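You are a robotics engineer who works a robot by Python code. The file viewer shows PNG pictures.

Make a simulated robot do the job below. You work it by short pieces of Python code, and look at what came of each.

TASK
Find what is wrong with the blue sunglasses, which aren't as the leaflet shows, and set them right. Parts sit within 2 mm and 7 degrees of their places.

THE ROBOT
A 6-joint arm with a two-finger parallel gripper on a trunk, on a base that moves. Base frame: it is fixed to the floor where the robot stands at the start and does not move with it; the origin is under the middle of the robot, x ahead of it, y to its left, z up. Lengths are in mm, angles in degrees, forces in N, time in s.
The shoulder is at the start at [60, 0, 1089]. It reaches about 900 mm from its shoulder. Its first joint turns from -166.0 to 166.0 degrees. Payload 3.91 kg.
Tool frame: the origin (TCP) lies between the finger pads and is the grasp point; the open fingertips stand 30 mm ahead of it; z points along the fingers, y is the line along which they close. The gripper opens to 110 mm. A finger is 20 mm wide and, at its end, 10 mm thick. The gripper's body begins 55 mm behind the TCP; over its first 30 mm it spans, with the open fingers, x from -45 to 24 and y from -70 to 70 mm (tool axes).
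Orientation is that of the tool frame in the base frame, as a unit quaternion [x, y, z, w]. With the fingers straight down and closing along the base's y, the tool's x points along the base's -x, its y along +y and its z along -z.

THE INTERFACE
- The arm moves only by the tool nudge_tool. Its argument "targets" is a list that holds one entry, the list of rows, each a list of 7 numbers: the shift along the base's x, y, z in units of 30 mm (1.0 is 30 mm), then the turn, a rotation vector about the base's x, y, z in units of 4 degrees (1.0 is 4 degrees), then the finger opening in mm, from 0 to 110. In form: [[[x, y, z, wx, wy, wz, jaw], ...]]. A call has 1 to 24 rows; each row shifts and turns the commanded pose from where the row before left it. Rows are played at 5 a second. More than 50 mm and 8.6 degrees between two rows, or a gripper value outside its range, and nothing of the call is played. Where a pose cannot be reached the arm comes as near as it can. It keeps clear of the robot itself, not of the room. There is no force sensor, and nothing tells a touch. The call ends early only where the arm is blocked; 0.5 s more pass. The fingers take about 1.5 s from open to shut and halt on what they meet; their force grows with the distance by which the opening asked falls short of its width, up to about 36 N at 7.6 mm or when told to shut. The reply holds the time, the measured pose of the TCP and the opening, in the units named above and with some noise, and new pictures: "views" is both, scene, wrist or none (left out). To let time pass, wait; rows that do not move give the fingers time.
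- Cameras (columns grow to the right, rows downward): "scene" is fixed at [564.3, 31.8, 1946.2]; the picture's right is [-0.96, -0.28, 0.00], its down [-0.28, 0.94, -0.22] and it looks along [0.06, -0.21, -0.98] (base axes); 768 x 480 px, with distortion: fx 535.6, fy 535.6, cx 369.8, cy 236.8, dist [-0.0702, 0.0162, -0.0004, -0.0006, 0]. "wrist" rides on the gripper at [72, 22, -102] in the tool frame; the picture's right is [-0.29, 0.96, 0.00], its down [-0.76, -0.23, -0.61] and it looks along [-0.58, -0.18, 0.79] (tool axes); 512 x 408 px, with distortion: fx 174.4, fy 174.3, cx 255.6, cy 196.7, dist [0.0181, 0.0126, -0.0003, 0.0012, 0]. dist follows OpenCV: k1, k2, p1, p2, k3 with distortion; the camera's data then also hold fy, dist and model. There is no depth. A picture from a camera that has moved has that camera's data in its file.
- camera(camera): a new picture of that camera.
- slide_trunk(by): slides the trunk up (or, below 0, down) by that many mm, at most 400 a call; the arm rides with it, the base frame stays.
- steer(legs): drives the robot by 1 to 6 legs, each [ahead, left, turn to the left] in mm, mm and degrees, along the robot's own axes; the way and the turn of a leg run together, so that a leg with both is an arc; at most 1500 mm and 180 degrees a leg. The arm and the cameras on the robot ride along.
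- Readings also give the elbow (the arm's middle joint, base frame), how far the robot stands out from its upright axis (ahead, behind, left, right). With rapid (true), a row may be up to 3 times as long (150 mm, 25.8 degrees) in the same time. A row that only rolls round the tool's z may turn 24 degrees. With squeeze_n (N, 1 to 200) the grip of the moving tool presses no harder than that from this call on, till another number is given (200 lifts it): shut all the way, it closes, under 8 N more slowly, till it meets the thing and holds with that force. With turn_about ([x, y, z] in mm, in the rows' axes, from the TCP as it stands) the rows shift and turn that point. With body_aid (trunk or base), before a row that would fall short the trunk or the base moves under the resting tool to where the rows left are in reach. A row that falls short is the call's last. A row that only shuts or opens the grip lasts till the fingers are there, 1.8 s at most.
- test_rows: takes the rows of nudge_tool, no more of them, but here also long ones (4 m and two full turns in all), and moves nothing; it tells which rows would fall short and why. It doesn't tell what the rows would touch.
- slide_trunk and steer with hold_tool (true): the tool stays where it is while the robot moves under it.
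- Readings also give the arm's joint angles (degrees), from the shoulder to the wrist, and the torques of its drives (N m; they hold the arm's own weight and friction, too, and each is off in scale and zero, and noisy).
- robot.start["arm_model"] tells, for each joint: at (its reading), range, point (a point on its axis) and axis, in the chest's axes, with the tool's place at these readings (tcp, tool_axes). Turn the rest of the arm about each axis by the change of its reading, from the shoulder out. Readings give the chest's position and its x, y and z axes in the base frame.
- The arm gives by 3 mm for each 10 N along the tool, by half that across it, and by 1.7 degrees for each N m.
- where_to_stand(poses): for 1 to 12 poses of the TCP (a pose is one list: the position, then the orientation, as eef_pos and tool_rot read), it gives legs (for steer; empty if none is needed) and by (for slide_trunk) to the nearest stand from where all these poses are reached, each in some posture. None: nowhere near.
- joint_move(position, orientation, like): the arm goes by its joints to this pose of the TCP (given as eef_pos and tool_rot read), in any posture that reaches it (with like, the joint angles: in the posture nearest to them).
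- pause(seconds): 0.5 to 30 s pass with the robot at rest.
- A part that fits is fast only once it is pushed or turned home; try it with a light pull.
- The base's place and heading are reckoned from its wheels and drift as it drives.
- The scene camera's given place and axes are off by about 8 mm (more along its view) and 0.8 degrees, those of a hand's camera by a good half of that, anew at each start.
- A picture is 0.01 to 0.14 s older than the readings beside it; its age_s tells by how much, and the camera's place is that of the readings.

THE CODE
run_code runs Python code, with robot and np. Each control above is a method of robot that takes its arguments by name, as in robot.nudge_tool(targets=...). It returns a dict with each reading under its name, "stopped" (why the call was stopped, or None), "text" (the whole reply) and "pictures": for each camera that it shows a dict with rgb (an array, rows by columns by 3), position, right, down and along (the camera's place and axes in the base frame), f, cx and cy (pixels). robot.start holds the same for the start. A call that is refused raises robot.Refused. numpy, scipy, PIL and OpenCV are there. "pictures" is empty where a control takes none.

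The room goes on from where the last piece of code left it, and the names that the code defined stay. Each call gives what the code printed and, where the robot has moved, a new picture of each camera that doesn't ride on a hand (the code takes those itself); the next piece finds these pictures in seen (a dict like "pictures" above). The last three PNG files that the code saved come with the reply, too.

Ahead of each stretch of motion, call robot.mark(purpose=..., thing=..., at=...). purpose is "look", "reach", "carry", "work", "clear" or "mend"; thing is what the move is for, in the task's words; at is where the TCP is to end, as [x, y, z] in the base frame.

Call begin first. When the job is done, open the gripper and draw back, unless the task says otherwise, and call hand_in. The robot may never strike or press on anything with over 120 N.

Request:
begin()

```text
The code runs in /workdir/runs/start0.
time_s: 0.0
eef_pos: [213.7, -254.7, 1215.4]
tool_rot: [0.0, 1.0, -0.001, 0.0]
grip_width: 110.1
joint angles: [58.8, -1.2, 0.0, 91.5, 0.0, 89.7, -58.8]
joint torques: [-0.26, -4.22, -0.28, -5.49, -0.06, 0.18, 0.0]
elbow: [41.4, 34.0, 1454.9]
trunk travel left (down, up): [-529.0, 61.0]
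robot x, y, heading: [-1.7, 0.9, 0.3]
stands out: [296.0, 296.0, 296.0, 325.0]
chest position: [-0.1, 1.1, 1088.7]
chest axes: [[1.0, 0.0, 0.0001], [0.0, 1.0, -0.0001], [-0.0001, 0.0001, 1.0]]
at 0 s; pictures: scene
```

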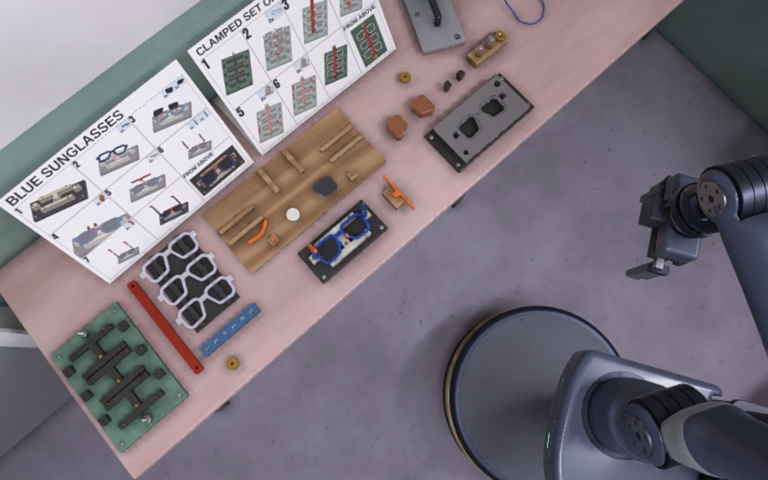

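```python
from PIL import Image
import cv2, json
s=robot.start
print(s.keys())
for k,v in s.items():
    if k!='pictures': print(k, v)
p=s['pictures']['scene']
print({k:v for k,v in p.items() if k!='rgb'})
def crop(img,box,sc,name):
    im=Image.fromarray(img).crop(box); im=im.resize((im.width*sc,im.height*sc),Image.LANCZOS); im.save(name)
crop(p['rgb'],(0,50,260,290),5,'a.png')
crop(p['rgb'],(190,100,430,300),5,'b.png')
```

```text
dict_keys(['stopped', 'text', 'time_s', 'eef_pos', 'tool_rot', 'grip_width', 'joint angles', 'joint torques', 'elbow', 'trunk travel left (down, up)', 'robot x, y, heading', 'stands out', 'chest position', 'chest axes', 'pictures', 'arm_model'])
stopped None
text time_s: 0.0
eef_pos: [213.7, -254.7, 1215.4]
tool_rot: [0.0, 1.0, -0.001, 0.0]
grip_width: 110.1
joint angles: [58.8, -1.2, 0.0, 91.5, 0.0, 89.7, -58.8]
joint torques: [-0.26, -4.22, -0.28, -5.49, -0.06, 0.18, 0.0]
elbow: [41.4, 34.0, 1454.9]
trunk travel left (down, up): [-529.0, 61.0]
robot x, y, heading: [-1.7, 0.9, 0.3]
stands out: [296.0, 296.0, 296.0, 325.0]
chest position: [-0.1, 1.1, 1088.7]
chest axes: [[1.0, 0.0, 0.0001], [0.0, 1.0, -0.0001], [-0.0001, 0.0001, 1.0]]
time_s 0.0
eef_pos [213.7, -254.7, 1215.4]
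tool_rot [0.0, 1.0, -0.001, 0.0]
grip_width 110.1
joint angles [58.8, -1.2, 0.0, 91.5, 0.0, 89.7, -58.8]
joint torques [-0.26, -4.22, -0.28, -5.49, -0.06, 0.18, 0.0]
elbow [41.4, 34.0, 1454.9]
trunk travel left (down, up) [-529.0, 61.0]
robot x, y, heading [-1.7, 0.9, 0.3]
stands out [296.0, 296.0, 296.0, 325.0]
chest position [-0.1, 1.1, 1088.7]
chest axes [[1.0, 0.0, 0.0001], [0.0, 1.0, -0.0001], [-0.0001, 0.0001, 1.0]]
arm_model {'at': [58.85, -1.22, 0.0, 91.52, 0.0, 89.7, -58.84], 'range': [[-164.0, 164.0], [-84.0, 118.0], [0.0, 0.0], [2.0, 152.0], [-164.0, 164.0], [-115.0, 115.0], [-172.0, 172.0]], 'point': [[60.1, -0.1, -165.5], [60.1, -0.1, 0.2], [58.9, 1.9, 109.3], [40.6, 32.2, 363.4], [96.1, -59.7, 332.9], [214.3, -255.2, 331.7], [214.3, -255.2, 261.7]], 'axis': [[-0.0001, 0.0001, -1.0], [0.8558, 0.5173, 0.0], [0.0, 0.0, 0.0], [0.8558, 0.5173, 0.0], [0.5173, -0.8558, -0.0053], [0.8558, 0.5173, -0.0001], [-0.0001, 0.0, -1.0]], 'slides': [False, False, False, False, False, False, False], 'tcp': [214.3, -255.2, 126.7], 'tool_axes': [[-1.0, 0.0, 0.0001], [0.0, 1.0, 0.0], [-0.0001, 0.0, -1.0]]}
{'position': array([ 564.3,   31.8, 1946.2]), 'right': array([-0.9594, -0.2822,  0.    ]), 'down': array([-0.2755,  0.9365, -0.217 ]), 'along': array([ 0.0612, -0.2082, -0.9762]), 'f': 535.6, 'cx': 369.8, 'cy': 236.8, 'fy': 535.6, 'dist': array([-0.0702,  0.0162, -0.0004, -0.0006,  0.    ]), 'model': 'radial', 'age_s': 0.085}
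at 0 s; pictures: a.png, b.png
```

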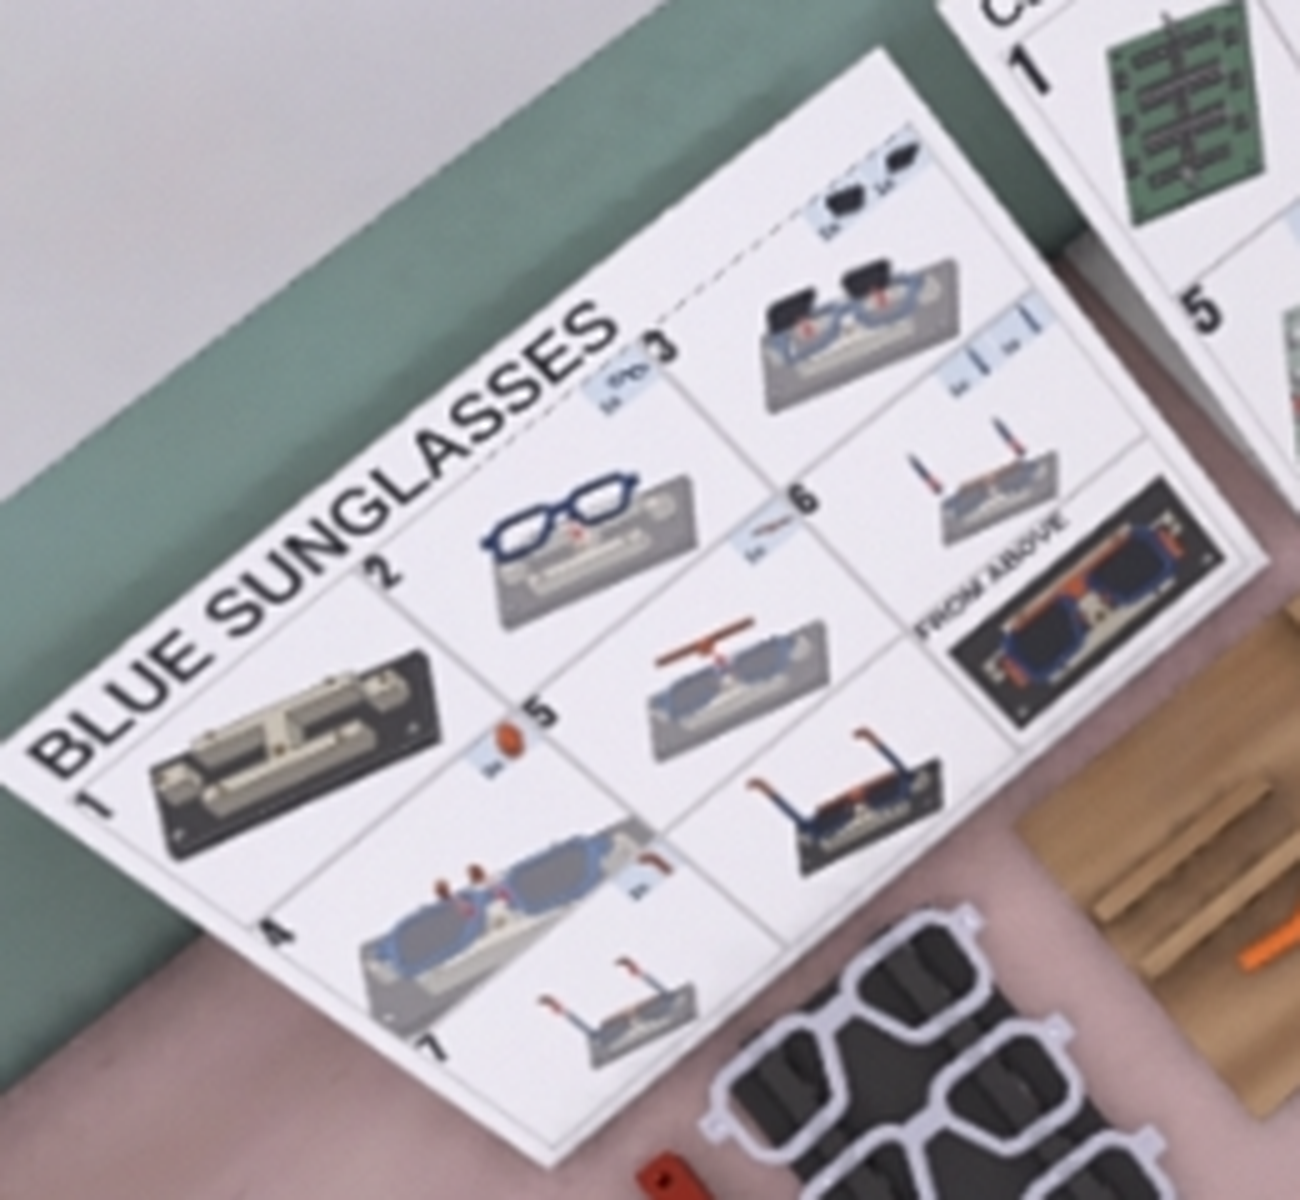

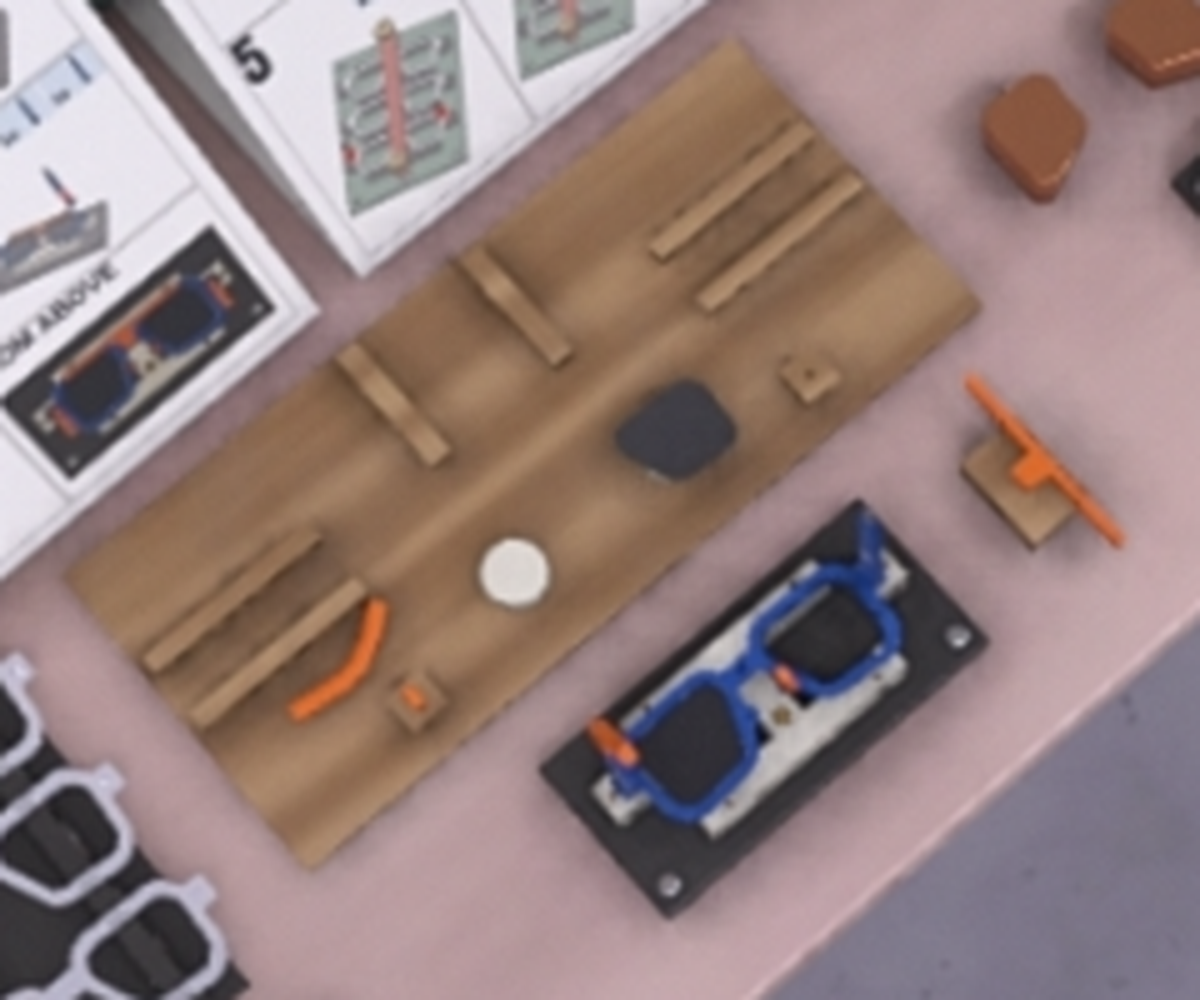

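```python
ims=[robot.camera(camera='scene')['pictures']['scene']['rgb'].astype(float) for i in range(12)]
sc0=np.mean(ims,0).clip(0,255).astype(np.uint8)
Image.fromarray(sc0).save('scene0.png')
crop(sc0,(290,165,420,290),9,'a.png')
crop(sc0,(140,130,260,235),10,'b.png')
r=robot.camera(camera='wrist'); w=r['pictures']['wrist']
print({k:v for k,v in w.items() if k!='rgb'})
crop(w['rgb'],(0,0,512,408),2,'c.png')
```

```text
{'position': array([ 143.4, -233.9, 1319. ]), 'right': array([ 2.918e-01,  9.565e-01, -7.000e-04]), 'down': array([ 0.7601, -0.2315,  0.6071]), 'along': array([ 0.5806, -0.1777, -0.7947]), 'f': 174.4, 'cx': 255.6, 'cy': 196.7, 'fy': 174.3, 'dist': array([ 0.0181,  0.0126, -0.0003,  0.0012,  0.    ]), 'model': 'radial', 'age_s': 0.086}
at 0 s; pictures: a.png, b.png, c.png
```

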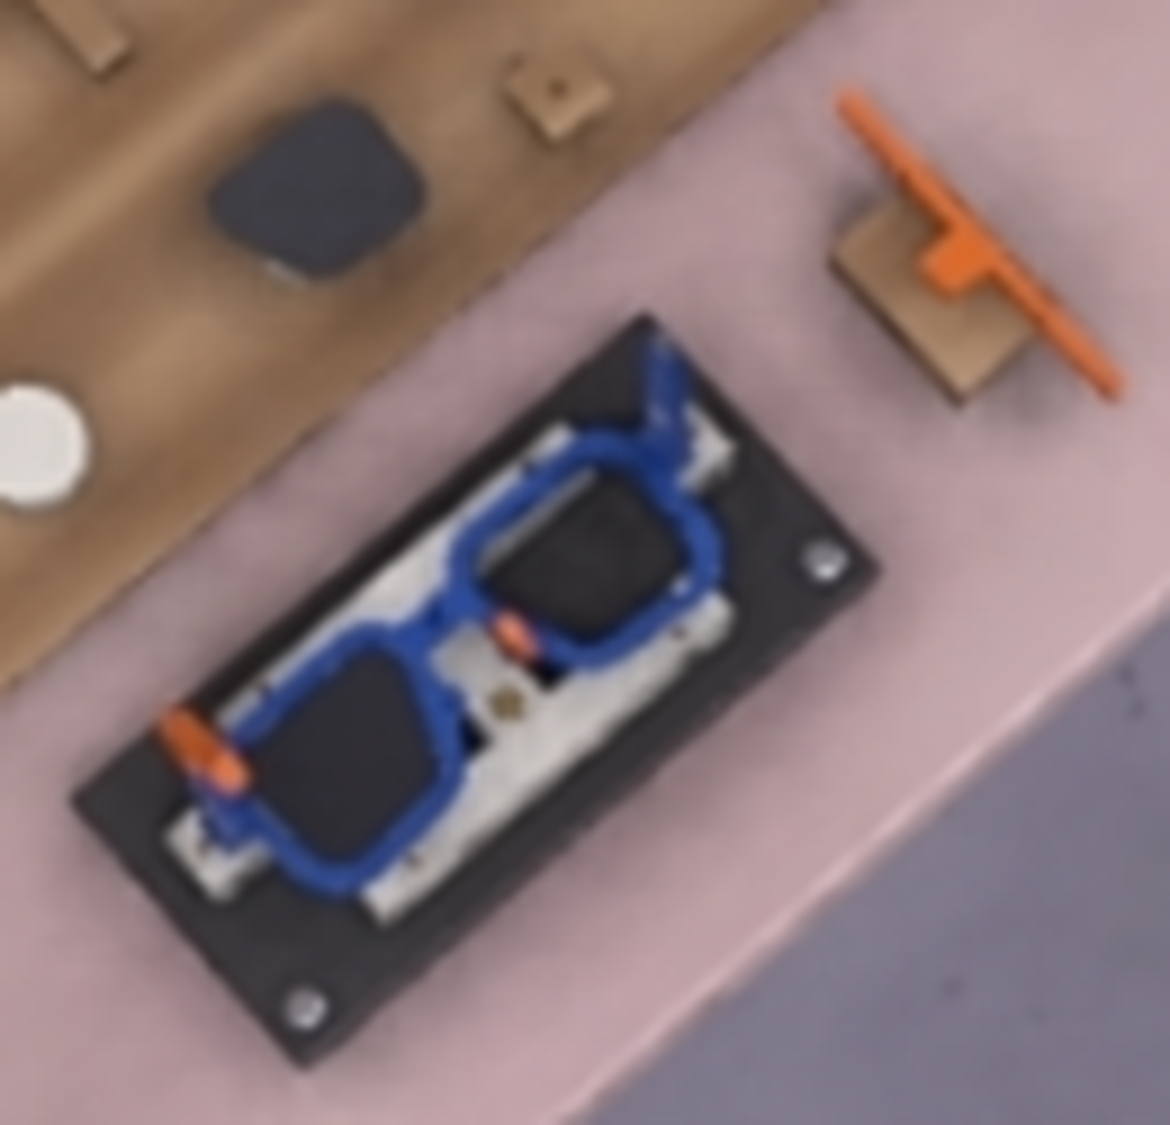

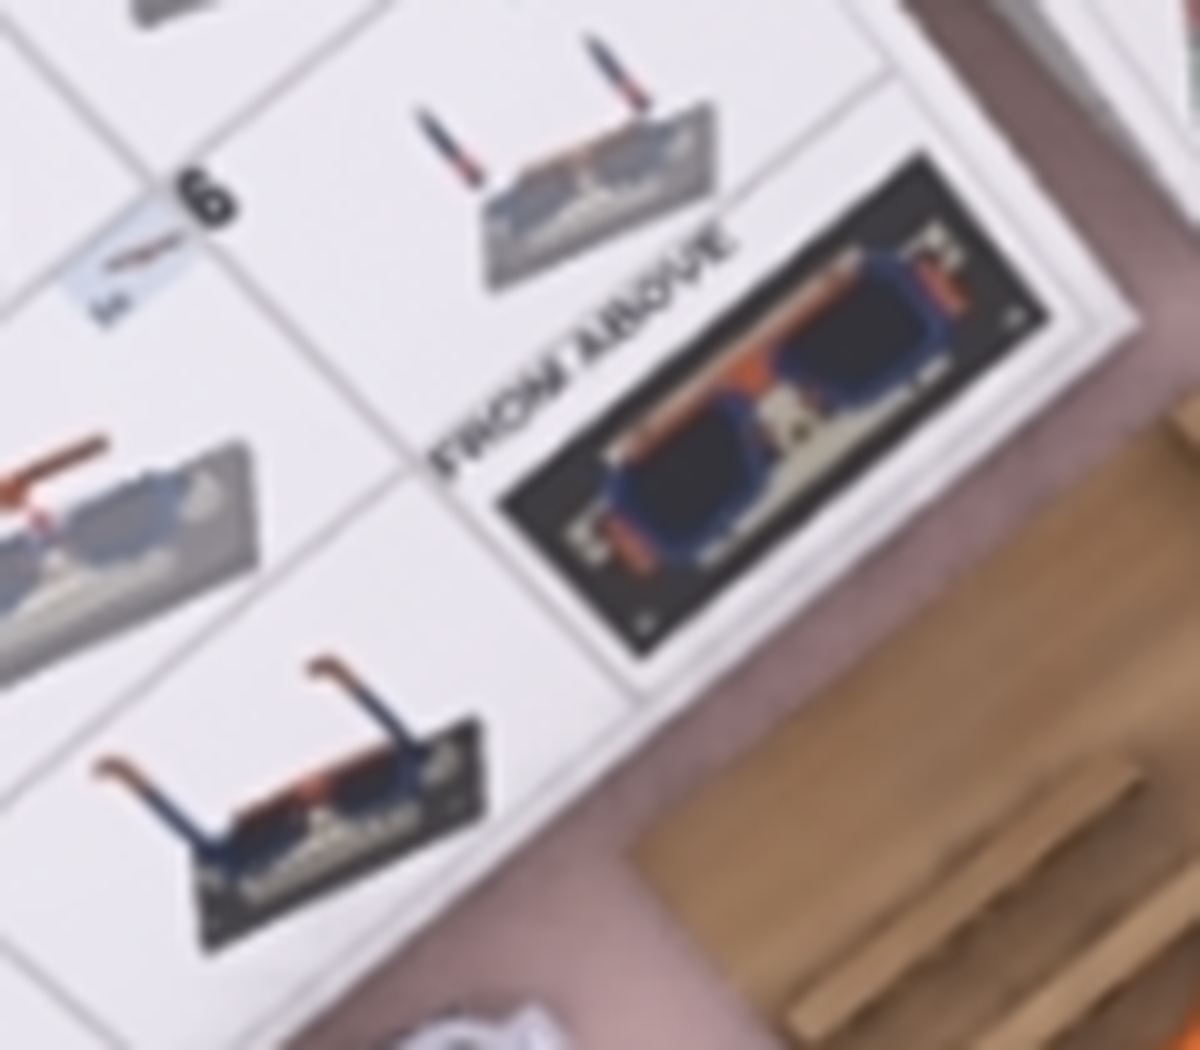

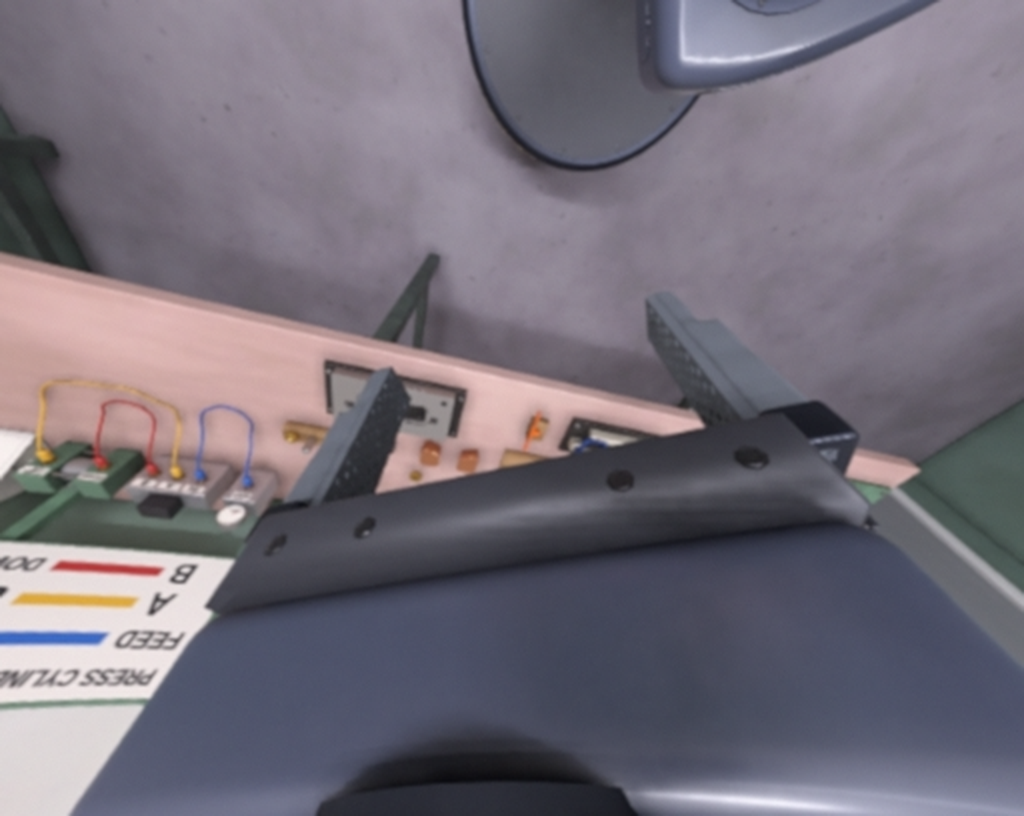

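```python
from scipy.spatial.transform import Rotation as Rot
def camR(c):
    R=np.array([c['right'],c['down'],c['along']],float).T
    U,S,Vt=np.linalg.svd(R); return U@Vt
def Kof(c): return np.array([[c['f'],0,c['cx']],[0,c['fy'],c['cy']],[0,0,1]])
def ray(c,uv):
    n=cv2.undistortPointsIter(np.array(uv,float).reshape(-1,1,2),Kof(c),np.array(c['dist']),None,None,(3,50,1e-9)).reshape(-1,2)
    d=np.c_[n,np.ones(len(n))]@camR(c).T
    return d/np.linalg.norm(d,axis=1,keepdims=True)
def onz(c,uv,z):
    d=ray(c,uv); o=np.array(c['position']); return o+d*((z-o[2])/d[:,2:3])
def proj(c,P):
    P=(np.array(P,float).reshape(-1,3)-c['position'])@camR(c)
    return cv2.projectPoints(P,np.zeros(3),np.zeros(3),Kof(c),np.array(c['dist']))[0].reshape(-1,2)
def tri(obs):
    A=np.zeros((3,3));b=np.zeros(3)
    for c,uv in obs:
        d=ray(c,uv)[0]; M=np.eye(3)-np.outer(d,d); A+=M; b+=M@c['position']
    X=np.linalg.solve(A,b)
    return X,[np.round(proj(c,X)[0]-uv,1) for c,uv in obs]
def grab(cam,n=8):
    ps=[robot.camera(camera=cam) for i in range(n)]
    c=dict(ps[0]['pictures'][cam]); 
    c['rgb']=np.mean([q['pictures'][cam]['rgb'].astype(float) for q in ps],0).round().clip(0,255).astype(np.uint8)
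    for k in ['position','right','down','along']: c[k]=np.mean([q['pictures'][cam][k] for q in ps],0)
    c['eef']=np.mean([q['eef_pos'] for q in ps],0); c['rot']=Rot.from_quat([q['tool_rot'] for q in ps]).mean(); c['grip']=np.mean([q['grip_width'] for q in ps])
    return c
S0=dict(p); S0['rgb']=sc0
W0=grab('wrist')
crop(W0['rgb'],(130,160,350,260),6,'a.png')
crop(sc0,(370,0,570,200),6,'b.png')
```

```text
Traceback (most recent call last):
  File "code3", line 30, in <module>
    W0=grab('wrist')
  File "code3", line 27, in grab
    c['eef']=np.mean([q['eef_pos'] for q in ps],0); c['rot']=Rot.from_quat([q['tool_rot'] for q in ps]).mean(); c['grip']=np.mean([q['grip_width'] for q in ps])
                      ~^^^^^^^^^^^
KeyError: 'eef_pos'
at 0 s; pictures: none, as the robot has not moved
```

```python
print(r.keys(), r['text'])
def grab(cam,n=8):
    ps=[robot.camera(camera=cam) for i in range(n)]
    c=dict(ps[0]['pictures'][cam]); 
    c['rgb']=np.mean([q['pictures'][cam]['rgb'].astype(float) for q in ps],0).round().clip(0,255).astype(np.uint8)
    c['possd']=np.std([q['pictures'][cam]['position'] for q in ps],0)
    for k in ['position','right','down','along']: c[k]=np.mean([q['pictures'][cam][k] for q in ps],0)
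    return c
W0=grab('wrist'); print(W0['possd'])
crop(W0['rgb'],(130,160,350,260),6,'a.png')
crop(sc0,(370,0,570,200),6,'b.png')
```

```text
dict_keys(['stopped', 'text', 'taken', 'pictures']) taken
[0.00000000e+00 2.84217094e-14 0.00000000e+00]
at 0 s; pictures: a.png, b.png
```

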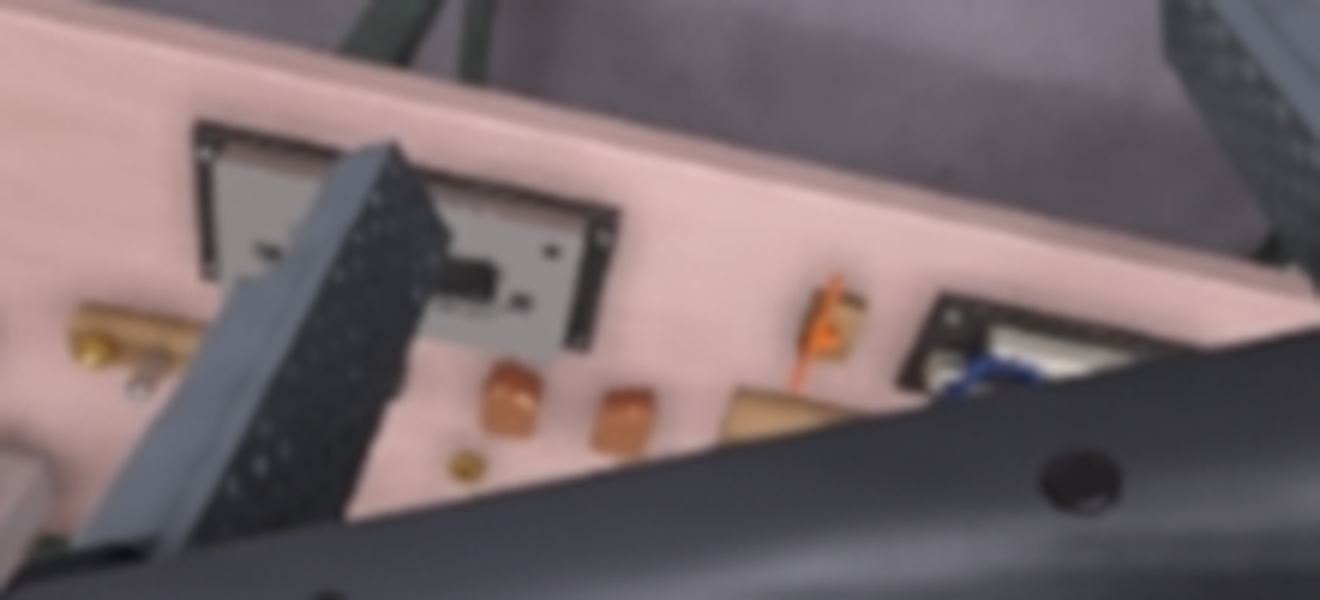

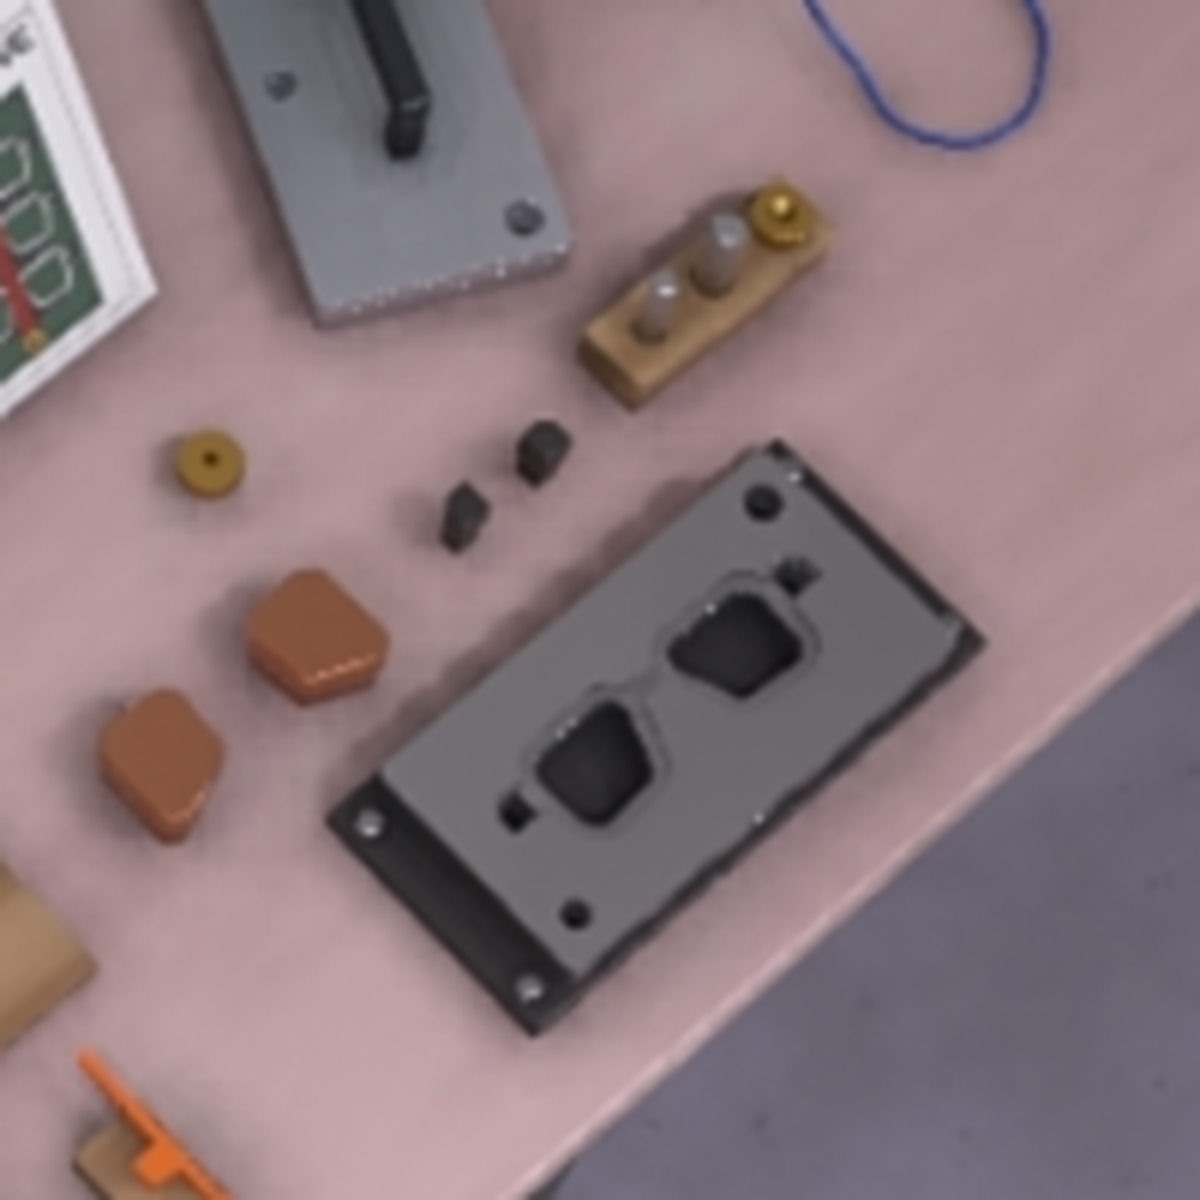

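```python
def cw(x,y): return np.array([130+x/6-.5,160+y/6-.5])
def cs(x,y): return np.array([370+x/6-.5,y/6-.5])
def cs2(x,y): return np.array([290+x/9-.5,165+y/9-.5])
pairs={'mouldFL':(cs(533,1035),cw(622,208)),'mouldFR':(cs(987,642),cw(196,120)),'mouldBL':(cs(327,820),cw(590,350)),'nut':(cs(210,460),cw(466,467)),
'jigFR':(cs2(880,570),cw(942,293)),'jigBR':(cs2(648,312),cw(897,385)),'bar':(cs2(958,262),cw(826,338)),'barend':(cs2(1120,392),cw(838,272)),'barend2':(cs2(845,92),cw(796,388))}
for k,(a,b) in pairs.items():
    X,e=tri([(S0,a),(W0,b)]); print(k,X.round(1),e)
```

```text
mouldFL [ 486.4 -420.1  798.6] [array([ 0.7, -2.6]), array([ 1.5, -0.7])]
mouldFR [ 353.9 -624.6  807.3] [array([ 1.7, -2.4]), array([ 2.1, -0.5])]
mouldBL [ 583.  -478.2  810.5] [array([ 1.1, -3.1]), array([ 1.7, -0.8])]
nut [ 665.  -609.8  813.4] [array([ 1.3, -2.9]), array([ 1.6, -0.7])]
jigFR [ 605.8 -245.9  806.1] [array([ 0.1, -2. ]), array([ 1. , -0.6])]
jigBR [ 678.1 -291.8  808.8] [array([ 0.2, -1.9]), array([ 0.9, -0.5])]
bar [ 608.  -323.4  821.4] [array([ 0.4, -2.7]), array([ 1.3, -0.7])]
barend [ 561.5 -303.9  815. ] [array([ 0.3, -2.3]), array([ 1.2, -0.7])]
barend2 [ 646.  -355.6  823.1] [array([ 0.4, -2. ]), array([ 1. , -0.5])]
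at 0 s; pictures: none, as the robot has not moved
```

```python
e=onz(S0,[(135,478),(684,0),(400,247)],800); print(e)
d=e[0]-e[1]; print(np.degrees(np.arctan2(d[1],d[0])))
J=onz(S0,[cs2(72,800),cs2(305,1068),cs2(880,570),cs2(648,312)],805); print(J, J.mean(0))
for i in range(4):
    d=J[(i+1)%4]-J[i]; print(np.linalg.norm(d), np.degrees(np.arctan2(d[1],d[0])))
def ortho(c,O,ang,z,ur,vr,sc):
    # U = right (seen from front), V = away
    V=np.array([np.cos(np.radians(ang)),np.sin(np.radians(ang)),0]); U=np.array([V[1],-V[0],0])
    us=np.arange(ur[0],ur[1],1/sc); vs=np.arange(vr[1],vr[0],-1/sc)
    uu,vv=np.meshgrid(us,vs)
    P=np.array([O[0],O[1],z])+uu[...,None]*U+vv[...,None]*V
    q=proj(c,P.reshape(-1,3)).reshape(len(vs),len(us),2).astype(np.float32)
    return cv2.remap(c['rgb'],q[...,0],q[...,1],cv2.INTER_CUBIC)
Image.fromarray(ortho(S0,J.mean(0),-32,805,(-500,500),(-150,500),1.4)).save('a.png')
```

```text
[[  953.36128759   406.62834242   800.        ]
 [   45.93611899 -1025.96967022   800.        ]
 [  566.46794998  -209.36762817   800.        ]]
57.64932838203035
[[ 775.9810071  -131.90982892  805.        ]
 [ 702.56418229  -85.82111834  805.        ]
 [ 604.80441377 -241.69714204  805.        ]
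 [ 677.65222231 -288.41730408  805.        ]] [ 690.25045637 -186.96134834  805.        ]
86.68448193507383 147.8807257130167
183.99539968607635 -122.09444010496075
86.54234079884469 -32.673648001885184
184.83273438569523 57.86012972033642
at 0 s; pictures: a.png
```

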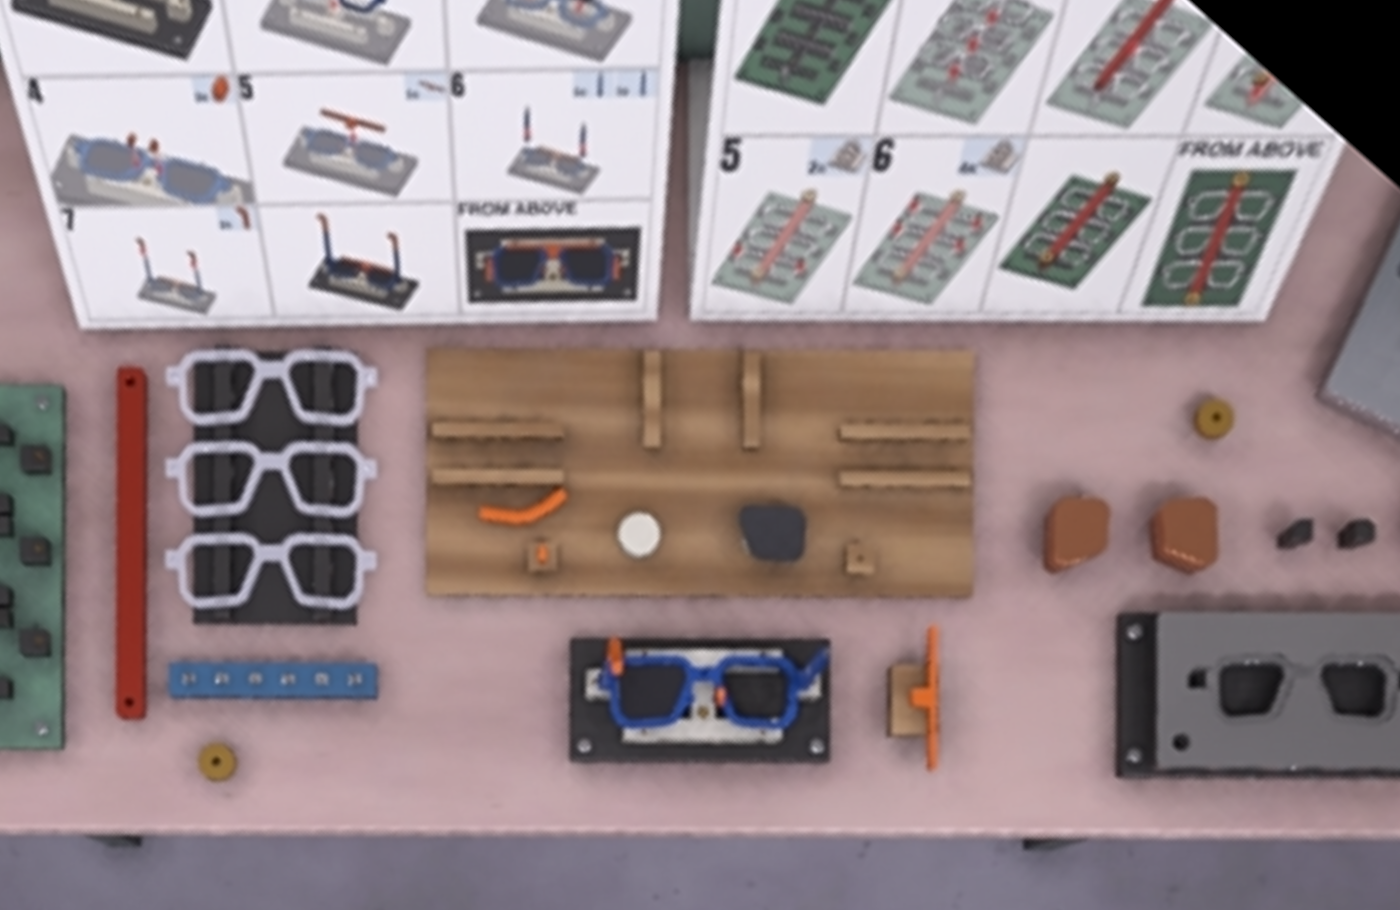

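```python
ims=[robot.camera(camera='scene')['pictures']['scene']['rgb'].astype(np.float32) for i in range(30)]
scf=np.mean(ims,0); 
def und(c,uv): return cv2.undistortPoints(np.array(uv,float).reshape(-1,1,2),Kof(c),np.array(c['dist'])).reshape(-1,2)
def quadwarp(c,img,quad,W,H):
    n=und(c,quad).astype(np.float32)
    Hm=cv2.getPerspectiveTransform(np.float32([[0,0],[W,0],[W,H],[0,H]]),n)
    uu,vv=np.meshgrid(np.arange(W),np.arange(H))
    q=np.stack([uu,vv,np.ones_like(uu)],-1).reshape(-1,3)@Hm.T; q=q/q[:,2:]
    m=cv2.projectPoints(q,np.zeros(3),np.zeros(3),Kof(c),np.array(c['dist']))[0].reshape(H,W,2).astype(np.float32)
    return cv2.remap(img,m[...,0],m[...,1],cv2.INTER_LANCZOS4)
def sharp(img,s=1.0,a=1.0):
    img=img.astype(np.float32); return (img+a*(img-cv2.GaussianBlur(img,(0,0),s))).clip(0,255)
L=quadwarp(S0,sharp(scf,1.0,1.2),[(-3,201),(175.5,59),(253.5,162.5),(109.5,283.5)],1600,1250).clip(0,255).astype(np.uint8)
Image.fromarray(L).save('a.png')
```

```text
at 0 s; pictures: a.png
```

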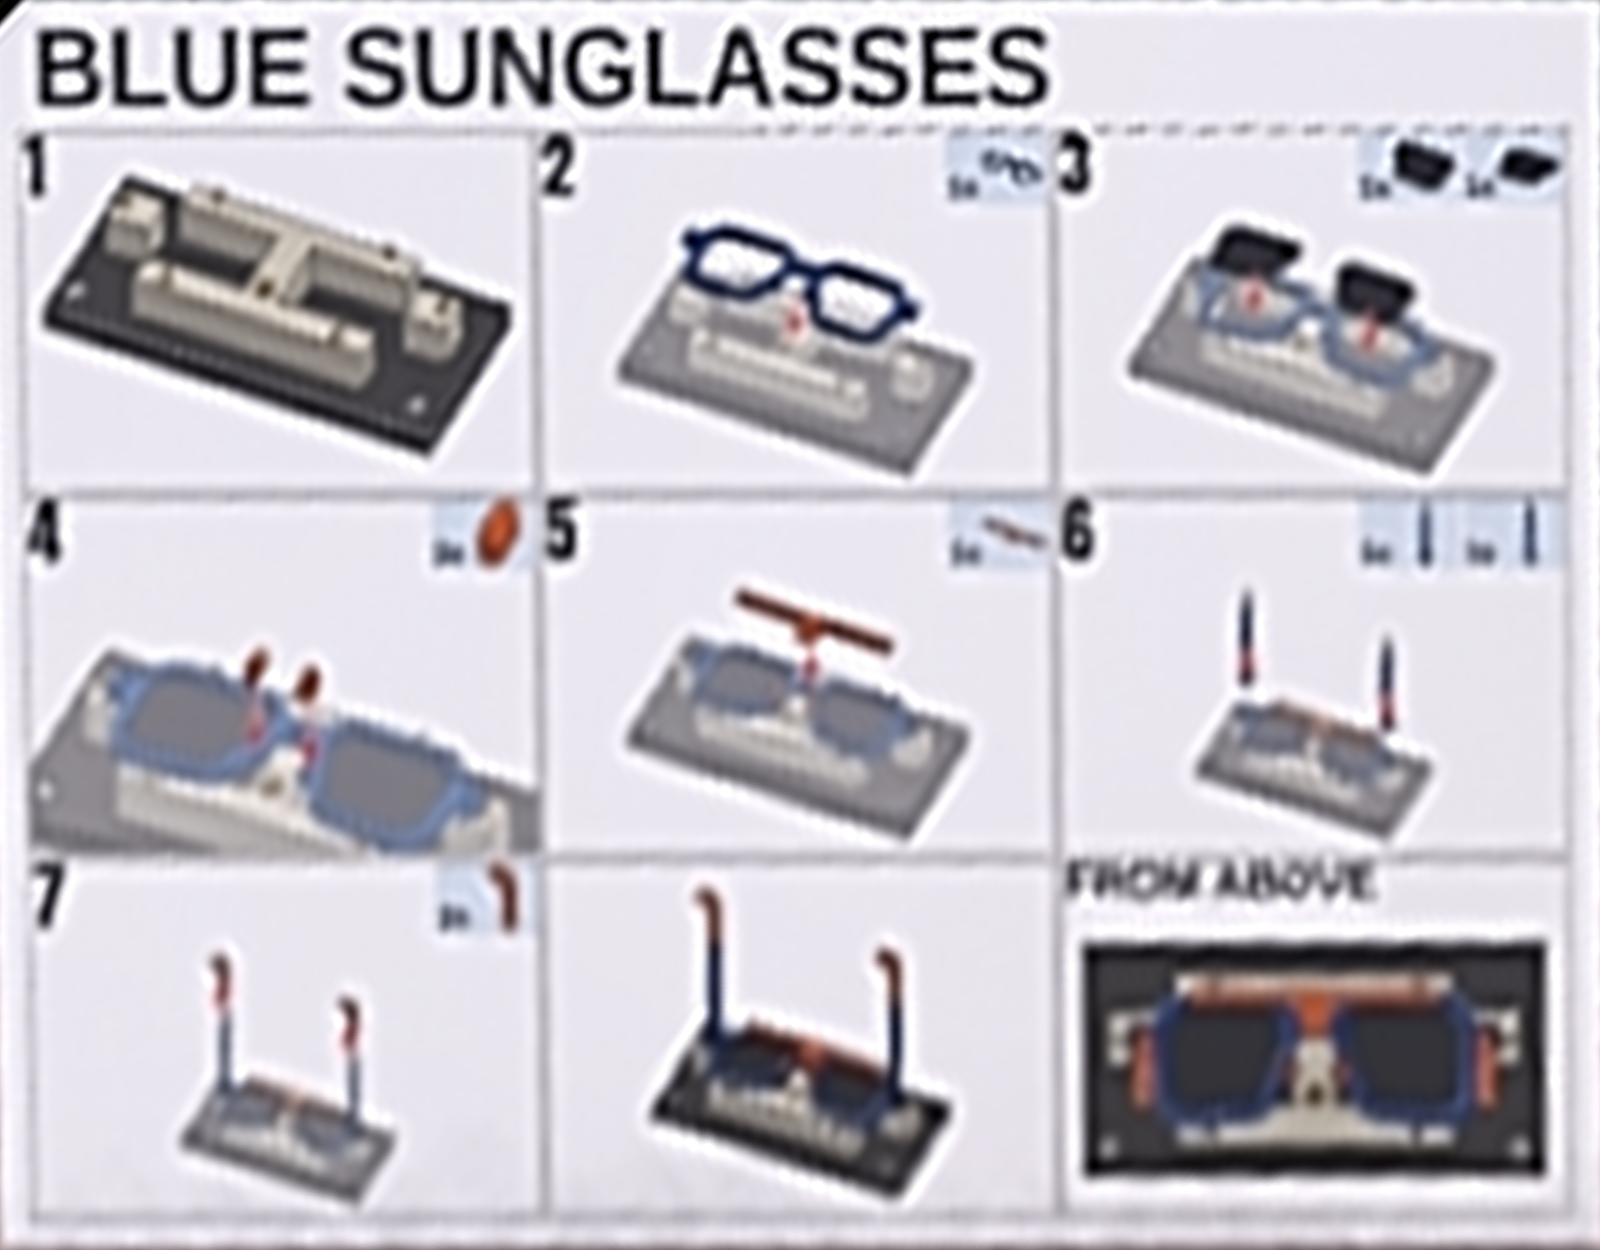

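```python
scs=sharp(scf,1.0,0.8).astype(np.uint8)
S0['rgb']=scs
g=(255*(scs/255.)**0.6).astype(np.uint8)
crop(g,(610,150,768,300),7,'a.png')
Image.fromarray(ortho(S0,J.mean(0),-32.3,812,(-180,200),(-70,170),4)).save('b.png')
```

```text
at 0 s; pictures: a.png, b.png
```

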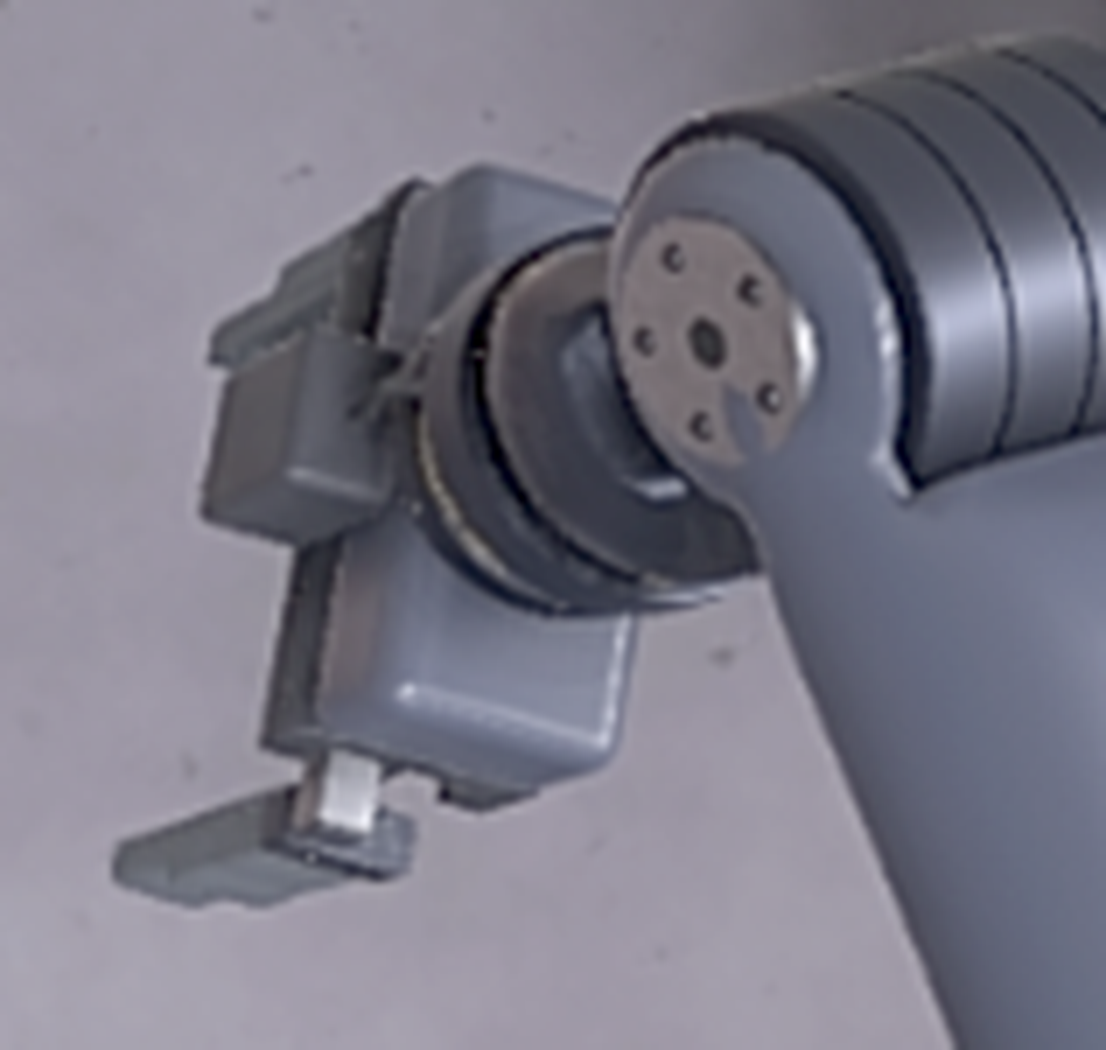

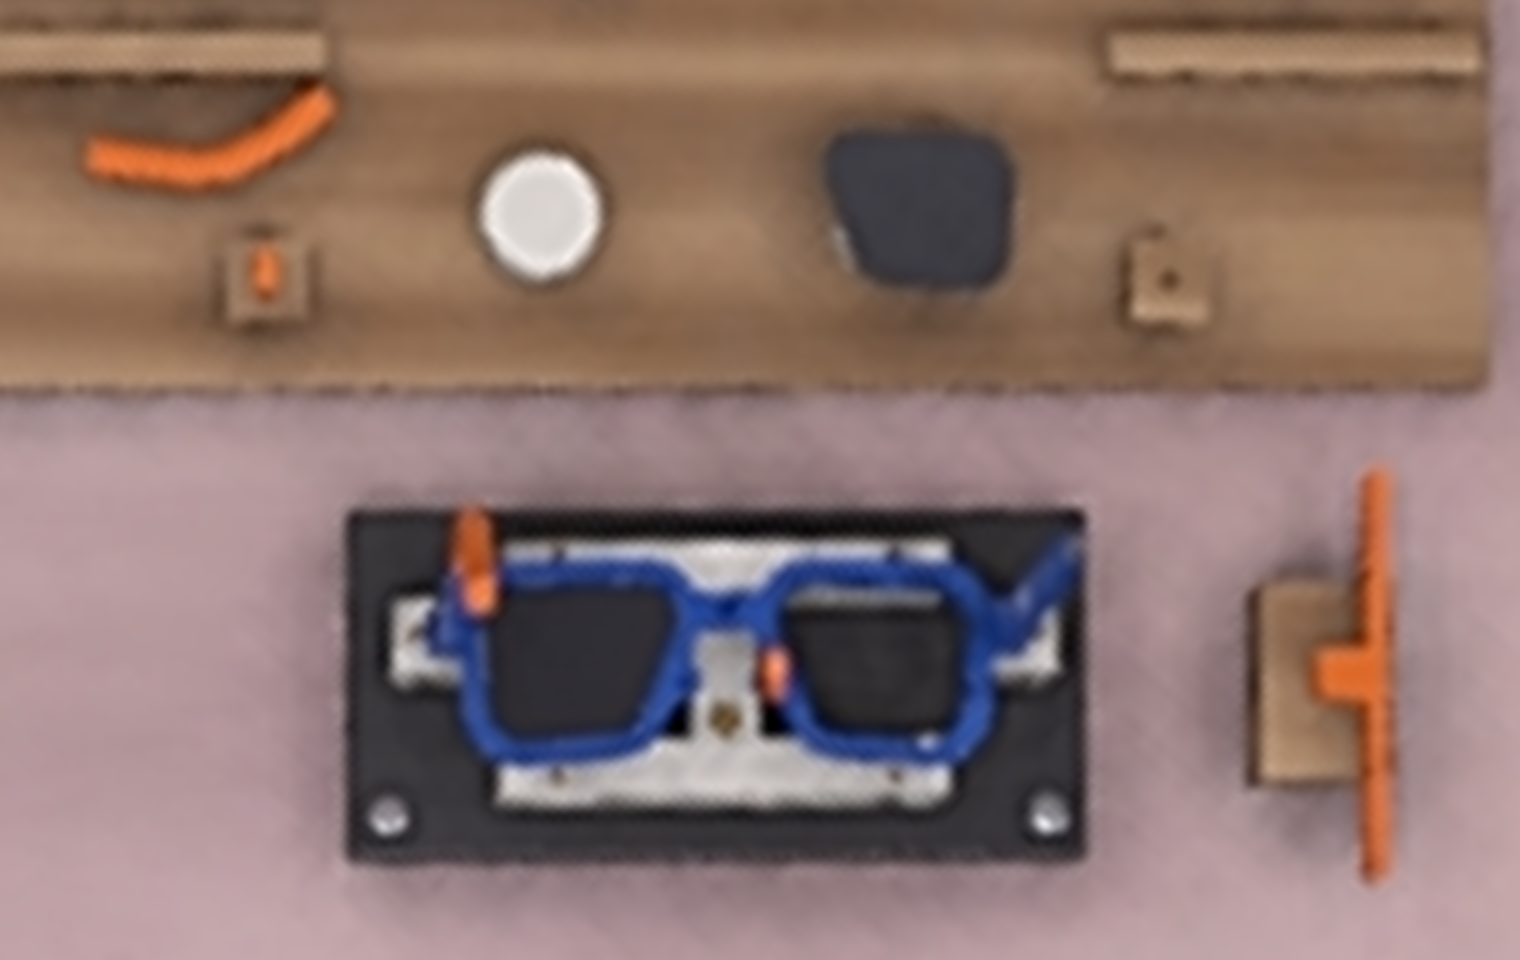

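```python
from scipy.optimize import least_squares
AM=s['arm_model']
def fk(q,chest):
    R=np.eye(3); t=np.zeros(3); pts=[]
    for i in range(7):
        ax=np.array(AM['axis'][i]); pt=np.array(AM['point'][i])
        pts.append(R@pt+t+chest)
        if i==2: continue
        Ri=Rot.from_rotvec(ax/np.linalg.norm(ax)*np.radians(q[i]-AM['at'][i])).as_matrix()
        t=t+R@(pt-Ri@pt); R=R@Ri
    return R@np.array(AM['tcp'])+t+chest, R@np.array(AM['tool_axes']).T, pts
def ik(P,Rm,chest,q0):
    idx=[0,1,3,4,5,6]
    def f(x):
        q=np.zeros(7); q[idx]=x; p_,R_,_=fk(q,chest)
        return np.r_[p_-P, 200*Rot.from_matrix(R_@Rm.T).as_rotvec()]
    o=least_squares(f,np.array(q0)[idx]); q=np.zeros(7); q[idx]=o.x
    return q.round(1), round(np.linalg.norm(o.fun),2)
ang=-32.3
Vb=np.array([np.cos(np.radians(ang)),np.sin(np.radians(ang)),0]); Ub=np.array([Vb[1],-Vb[0],0]); Zb=np.array([0,0,1.])
B=np.array([Ub,Vb,Zb]).T; O=np.array([690.25,-187,0])
def b2w(p): return O+np.array(p,float)@B.T
def w2b(p): return (np.array(p,float)-O)@B
def Rtool(z,x):
    z=np.array(z,float); z/=np.linalg.norm(z); x=np.array(x,float); x=x-z*(x@z); x/=np.linalg.norm(x)
    return B@np.array([x,np.cross(z,x),z]).T
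for chest in [np.array([230,0,1089.]),np.array([200,-80,1089.]),np.array([170,-120,1089.]),np.array([200,-80,980.])]:
    print('chest',chest,w2b(chest).round())
    for nm,P,z,x in [('lens',(50,118,860),(0,0,-1),(1,0,0)),('lensL',(50,118,860),(0,0,-1),(-1,0,0)),('pad',(-113,100,850),(0,0,-1),(0,-1,0)),('rim',(32,0,860),(0,0,-1),(1,0,0)),('bar',(160,0,850),(0,0,-1),(0,-1,0)),('high',(0,0,1050),(0,0,-1),(0,-1,0)),
        ('tipR',(98,12,940),(-1,0,0),(0,0,1)),('tipR45',(90,12,960),(-1,0,-1),(0,0,1)),('tipR45d',(90,12,960),(-1,0,-1),(0,0,-1)),('tipL45',(50,12,960),(1,0,-1),(0,0,1))]:
        print(nm,*ik(b2w(P),Rtool(z,x),chest,[30,20,0,70,0,80,0]))
```

```text
chest [ 230.    0. 1089.] [  88. -489. 1089.]
lens [ 31.7  61.3   0.   65.4  -0.   53.2 -89.4] 0.0
lensL [31.7 61.3  0.  65.4 -0.  53.2 90.6] 0.0
pad [14.9 63.4  0.  63.2 -0.  53.4 17.4] 0.0
rim [ 29.2  49.4   0.   92.9  -0.   37.8 -86.9] 0.0
bar [ 45.7  51.7   0.   90.3   0.   38.  -13.4] 0.0
high [25.  28.8  0.  85.9 -0.  65.3  7.3] 0.0
tipR [ 61.1  72.4   0.   71.1  66.2 106.6  33. ] 0.0
tipR45 [54.  48.8  0.  83.  43.1 73.9 46.1] 0.0
tipR45d [  54.    48.8    0.    83.    43.1   73.9 -133.9] 0.0
tipL45 [ 13.8  47.8   0.   85.2 -45.   71.5 -47. ] 0.0
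chest [ 200.  -80. 1089.] [ 172. -472. 1089.]
lens [ 22.9  60.1   0.   68.1  -0.   51.8 -80.6] 0.0
lensL [22.9 60.1  0.  68.1 -0.  51.8 99.4] 0.0
pad [ 6.4 65.2  0.  59.  -0.  55.7 25.9] 0.0
rim [ 18.   49.    0.   93.8  -0.   37.2 -75.7] 0.0
bar [35.1 49.3  0.  96.4 -0.  34.4 -2.8] 0.0
high [14.  29.   0.  85.6 -0.  65.4 18.4] 0.0
tipR [53.  68.7  0.  82.7 71.6 99.7 27. ] 0.0
tipR45 [44.7 44.6  0.  92.  49.2 65.9 47.4] 0.0
tipR45d [  44.7   44.6    0.    92.    49.2   65.9 -132.6] 0.0
tipL45 [  3.9  49.6   0.   81.3 -39.5  78.  -42.8] 0.0
chest [ 170. -120. 1089.] [ 221. -476. 1089.]
lens [ 17.9  61.8   0.   64.3  -0.   53.8 -75.6] 0.0
lensL [ 17.9  61.8   0.   64.3  -0.   53.8 104.4] 0.0
pad [ 2.3 69.   0.  50.8 -0.  60.2 30. ] 0.0
rim [ 12.   50.6   0.   89.9  -0.   39.5 -69.7] 0.0
bar [28.3 49.7  0.  95.4 -0.  34.9  4. ] 0.0
high [ 8.3 32.   0.  81.  -0.  67.  24. ] 0.0
tipR [46.9 68.   0.  85.1 76.9 96.5 26.1] 0.0
tipR45 [38.3 44.1  0.  92.9 52.7 62.1 50.1] 0.0
tipR45d [  38.3   44.2    0.    92.9   52.7   62.1 -129.9] 0.0
tipL45 [ -0.8  52.9   0.   74.4 -36.7  83.  -42.1] 0.0
chest [200. -80. 980.] [ 172. -472.  980.]
lens [ 22.9  49.5   0.   66.5  -0.   64.  -80.6] 0.0
lensL [22.9 49.5  0.  66.5 -0.  64.  99.4] 0.0
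pad [ 6.4 55.   0.  57.9 -0.  67.1 25.9] 0.0
rim [ 18.   35.4   0.   92.2  -0.   52.3 -75.7] 0.0
bar [35.1 35.1  0.  95.3  0.  49.7 -2.8] 0.0
high [14.  22.9  0.  74.4 -0.  82.7 18.4] 0.0
tipR [ 53.   53.6   0.   87.6  73.6 102.8  37. ] 0.0
tipR45 [44.7 32.5  0.  88.4 45.2 76.5 59.5] 0.0
tipR45d [  44.7   32.5    0.    88.4   45.2   76.5 -120.5] 0.0
tipL45 [  3.8  38.9   0.   77.7 -38.4  89.1 -51.8] 0.0
at 0 s; pictures: none, as the robot has not moved
```

```python
robot.mark(purpose='reach',thing='the blue sunglasses',at=[454,-255,1215])
r=robot.steer(legs=[[240,0,0]])
print(r['text'])
W1=grab('wrist')
crop(W1['rgb'],(0,0,512,408),2,'c.png')
```

```text
time_s: 1.9
eef_pos: [459.1, -253.7, 1215.9]
tool_rot: [-0.002, 1.0, 0.0, 0.0]
grip_width: 110.1
joint angles: [58.9, -1.2, 0.0, 91.5, 0.0, 89.7, -58.8]
joint torques: [-0.98, -3.75, -0.1, -5.68, 0.04, -0.01, 0.05]
elbow: [283.4, 32.9, 1453.5]
trunk travel left (down, up): [-529.0, 61.0]
robot x, y, heading: [244.7, 0.8, 0.2]
stands out: [296.0, 296.0, 296.0, 325.0]
chest position: [244.5, -0.1, 1089.2]
chest axes: [[1.0, 0.0041, 0.0006], [-0.0041, 1.0, -0.0001], [-0.0006, 0.0001, 1.0]]
at 2 s; pictures: scene, c.png
```

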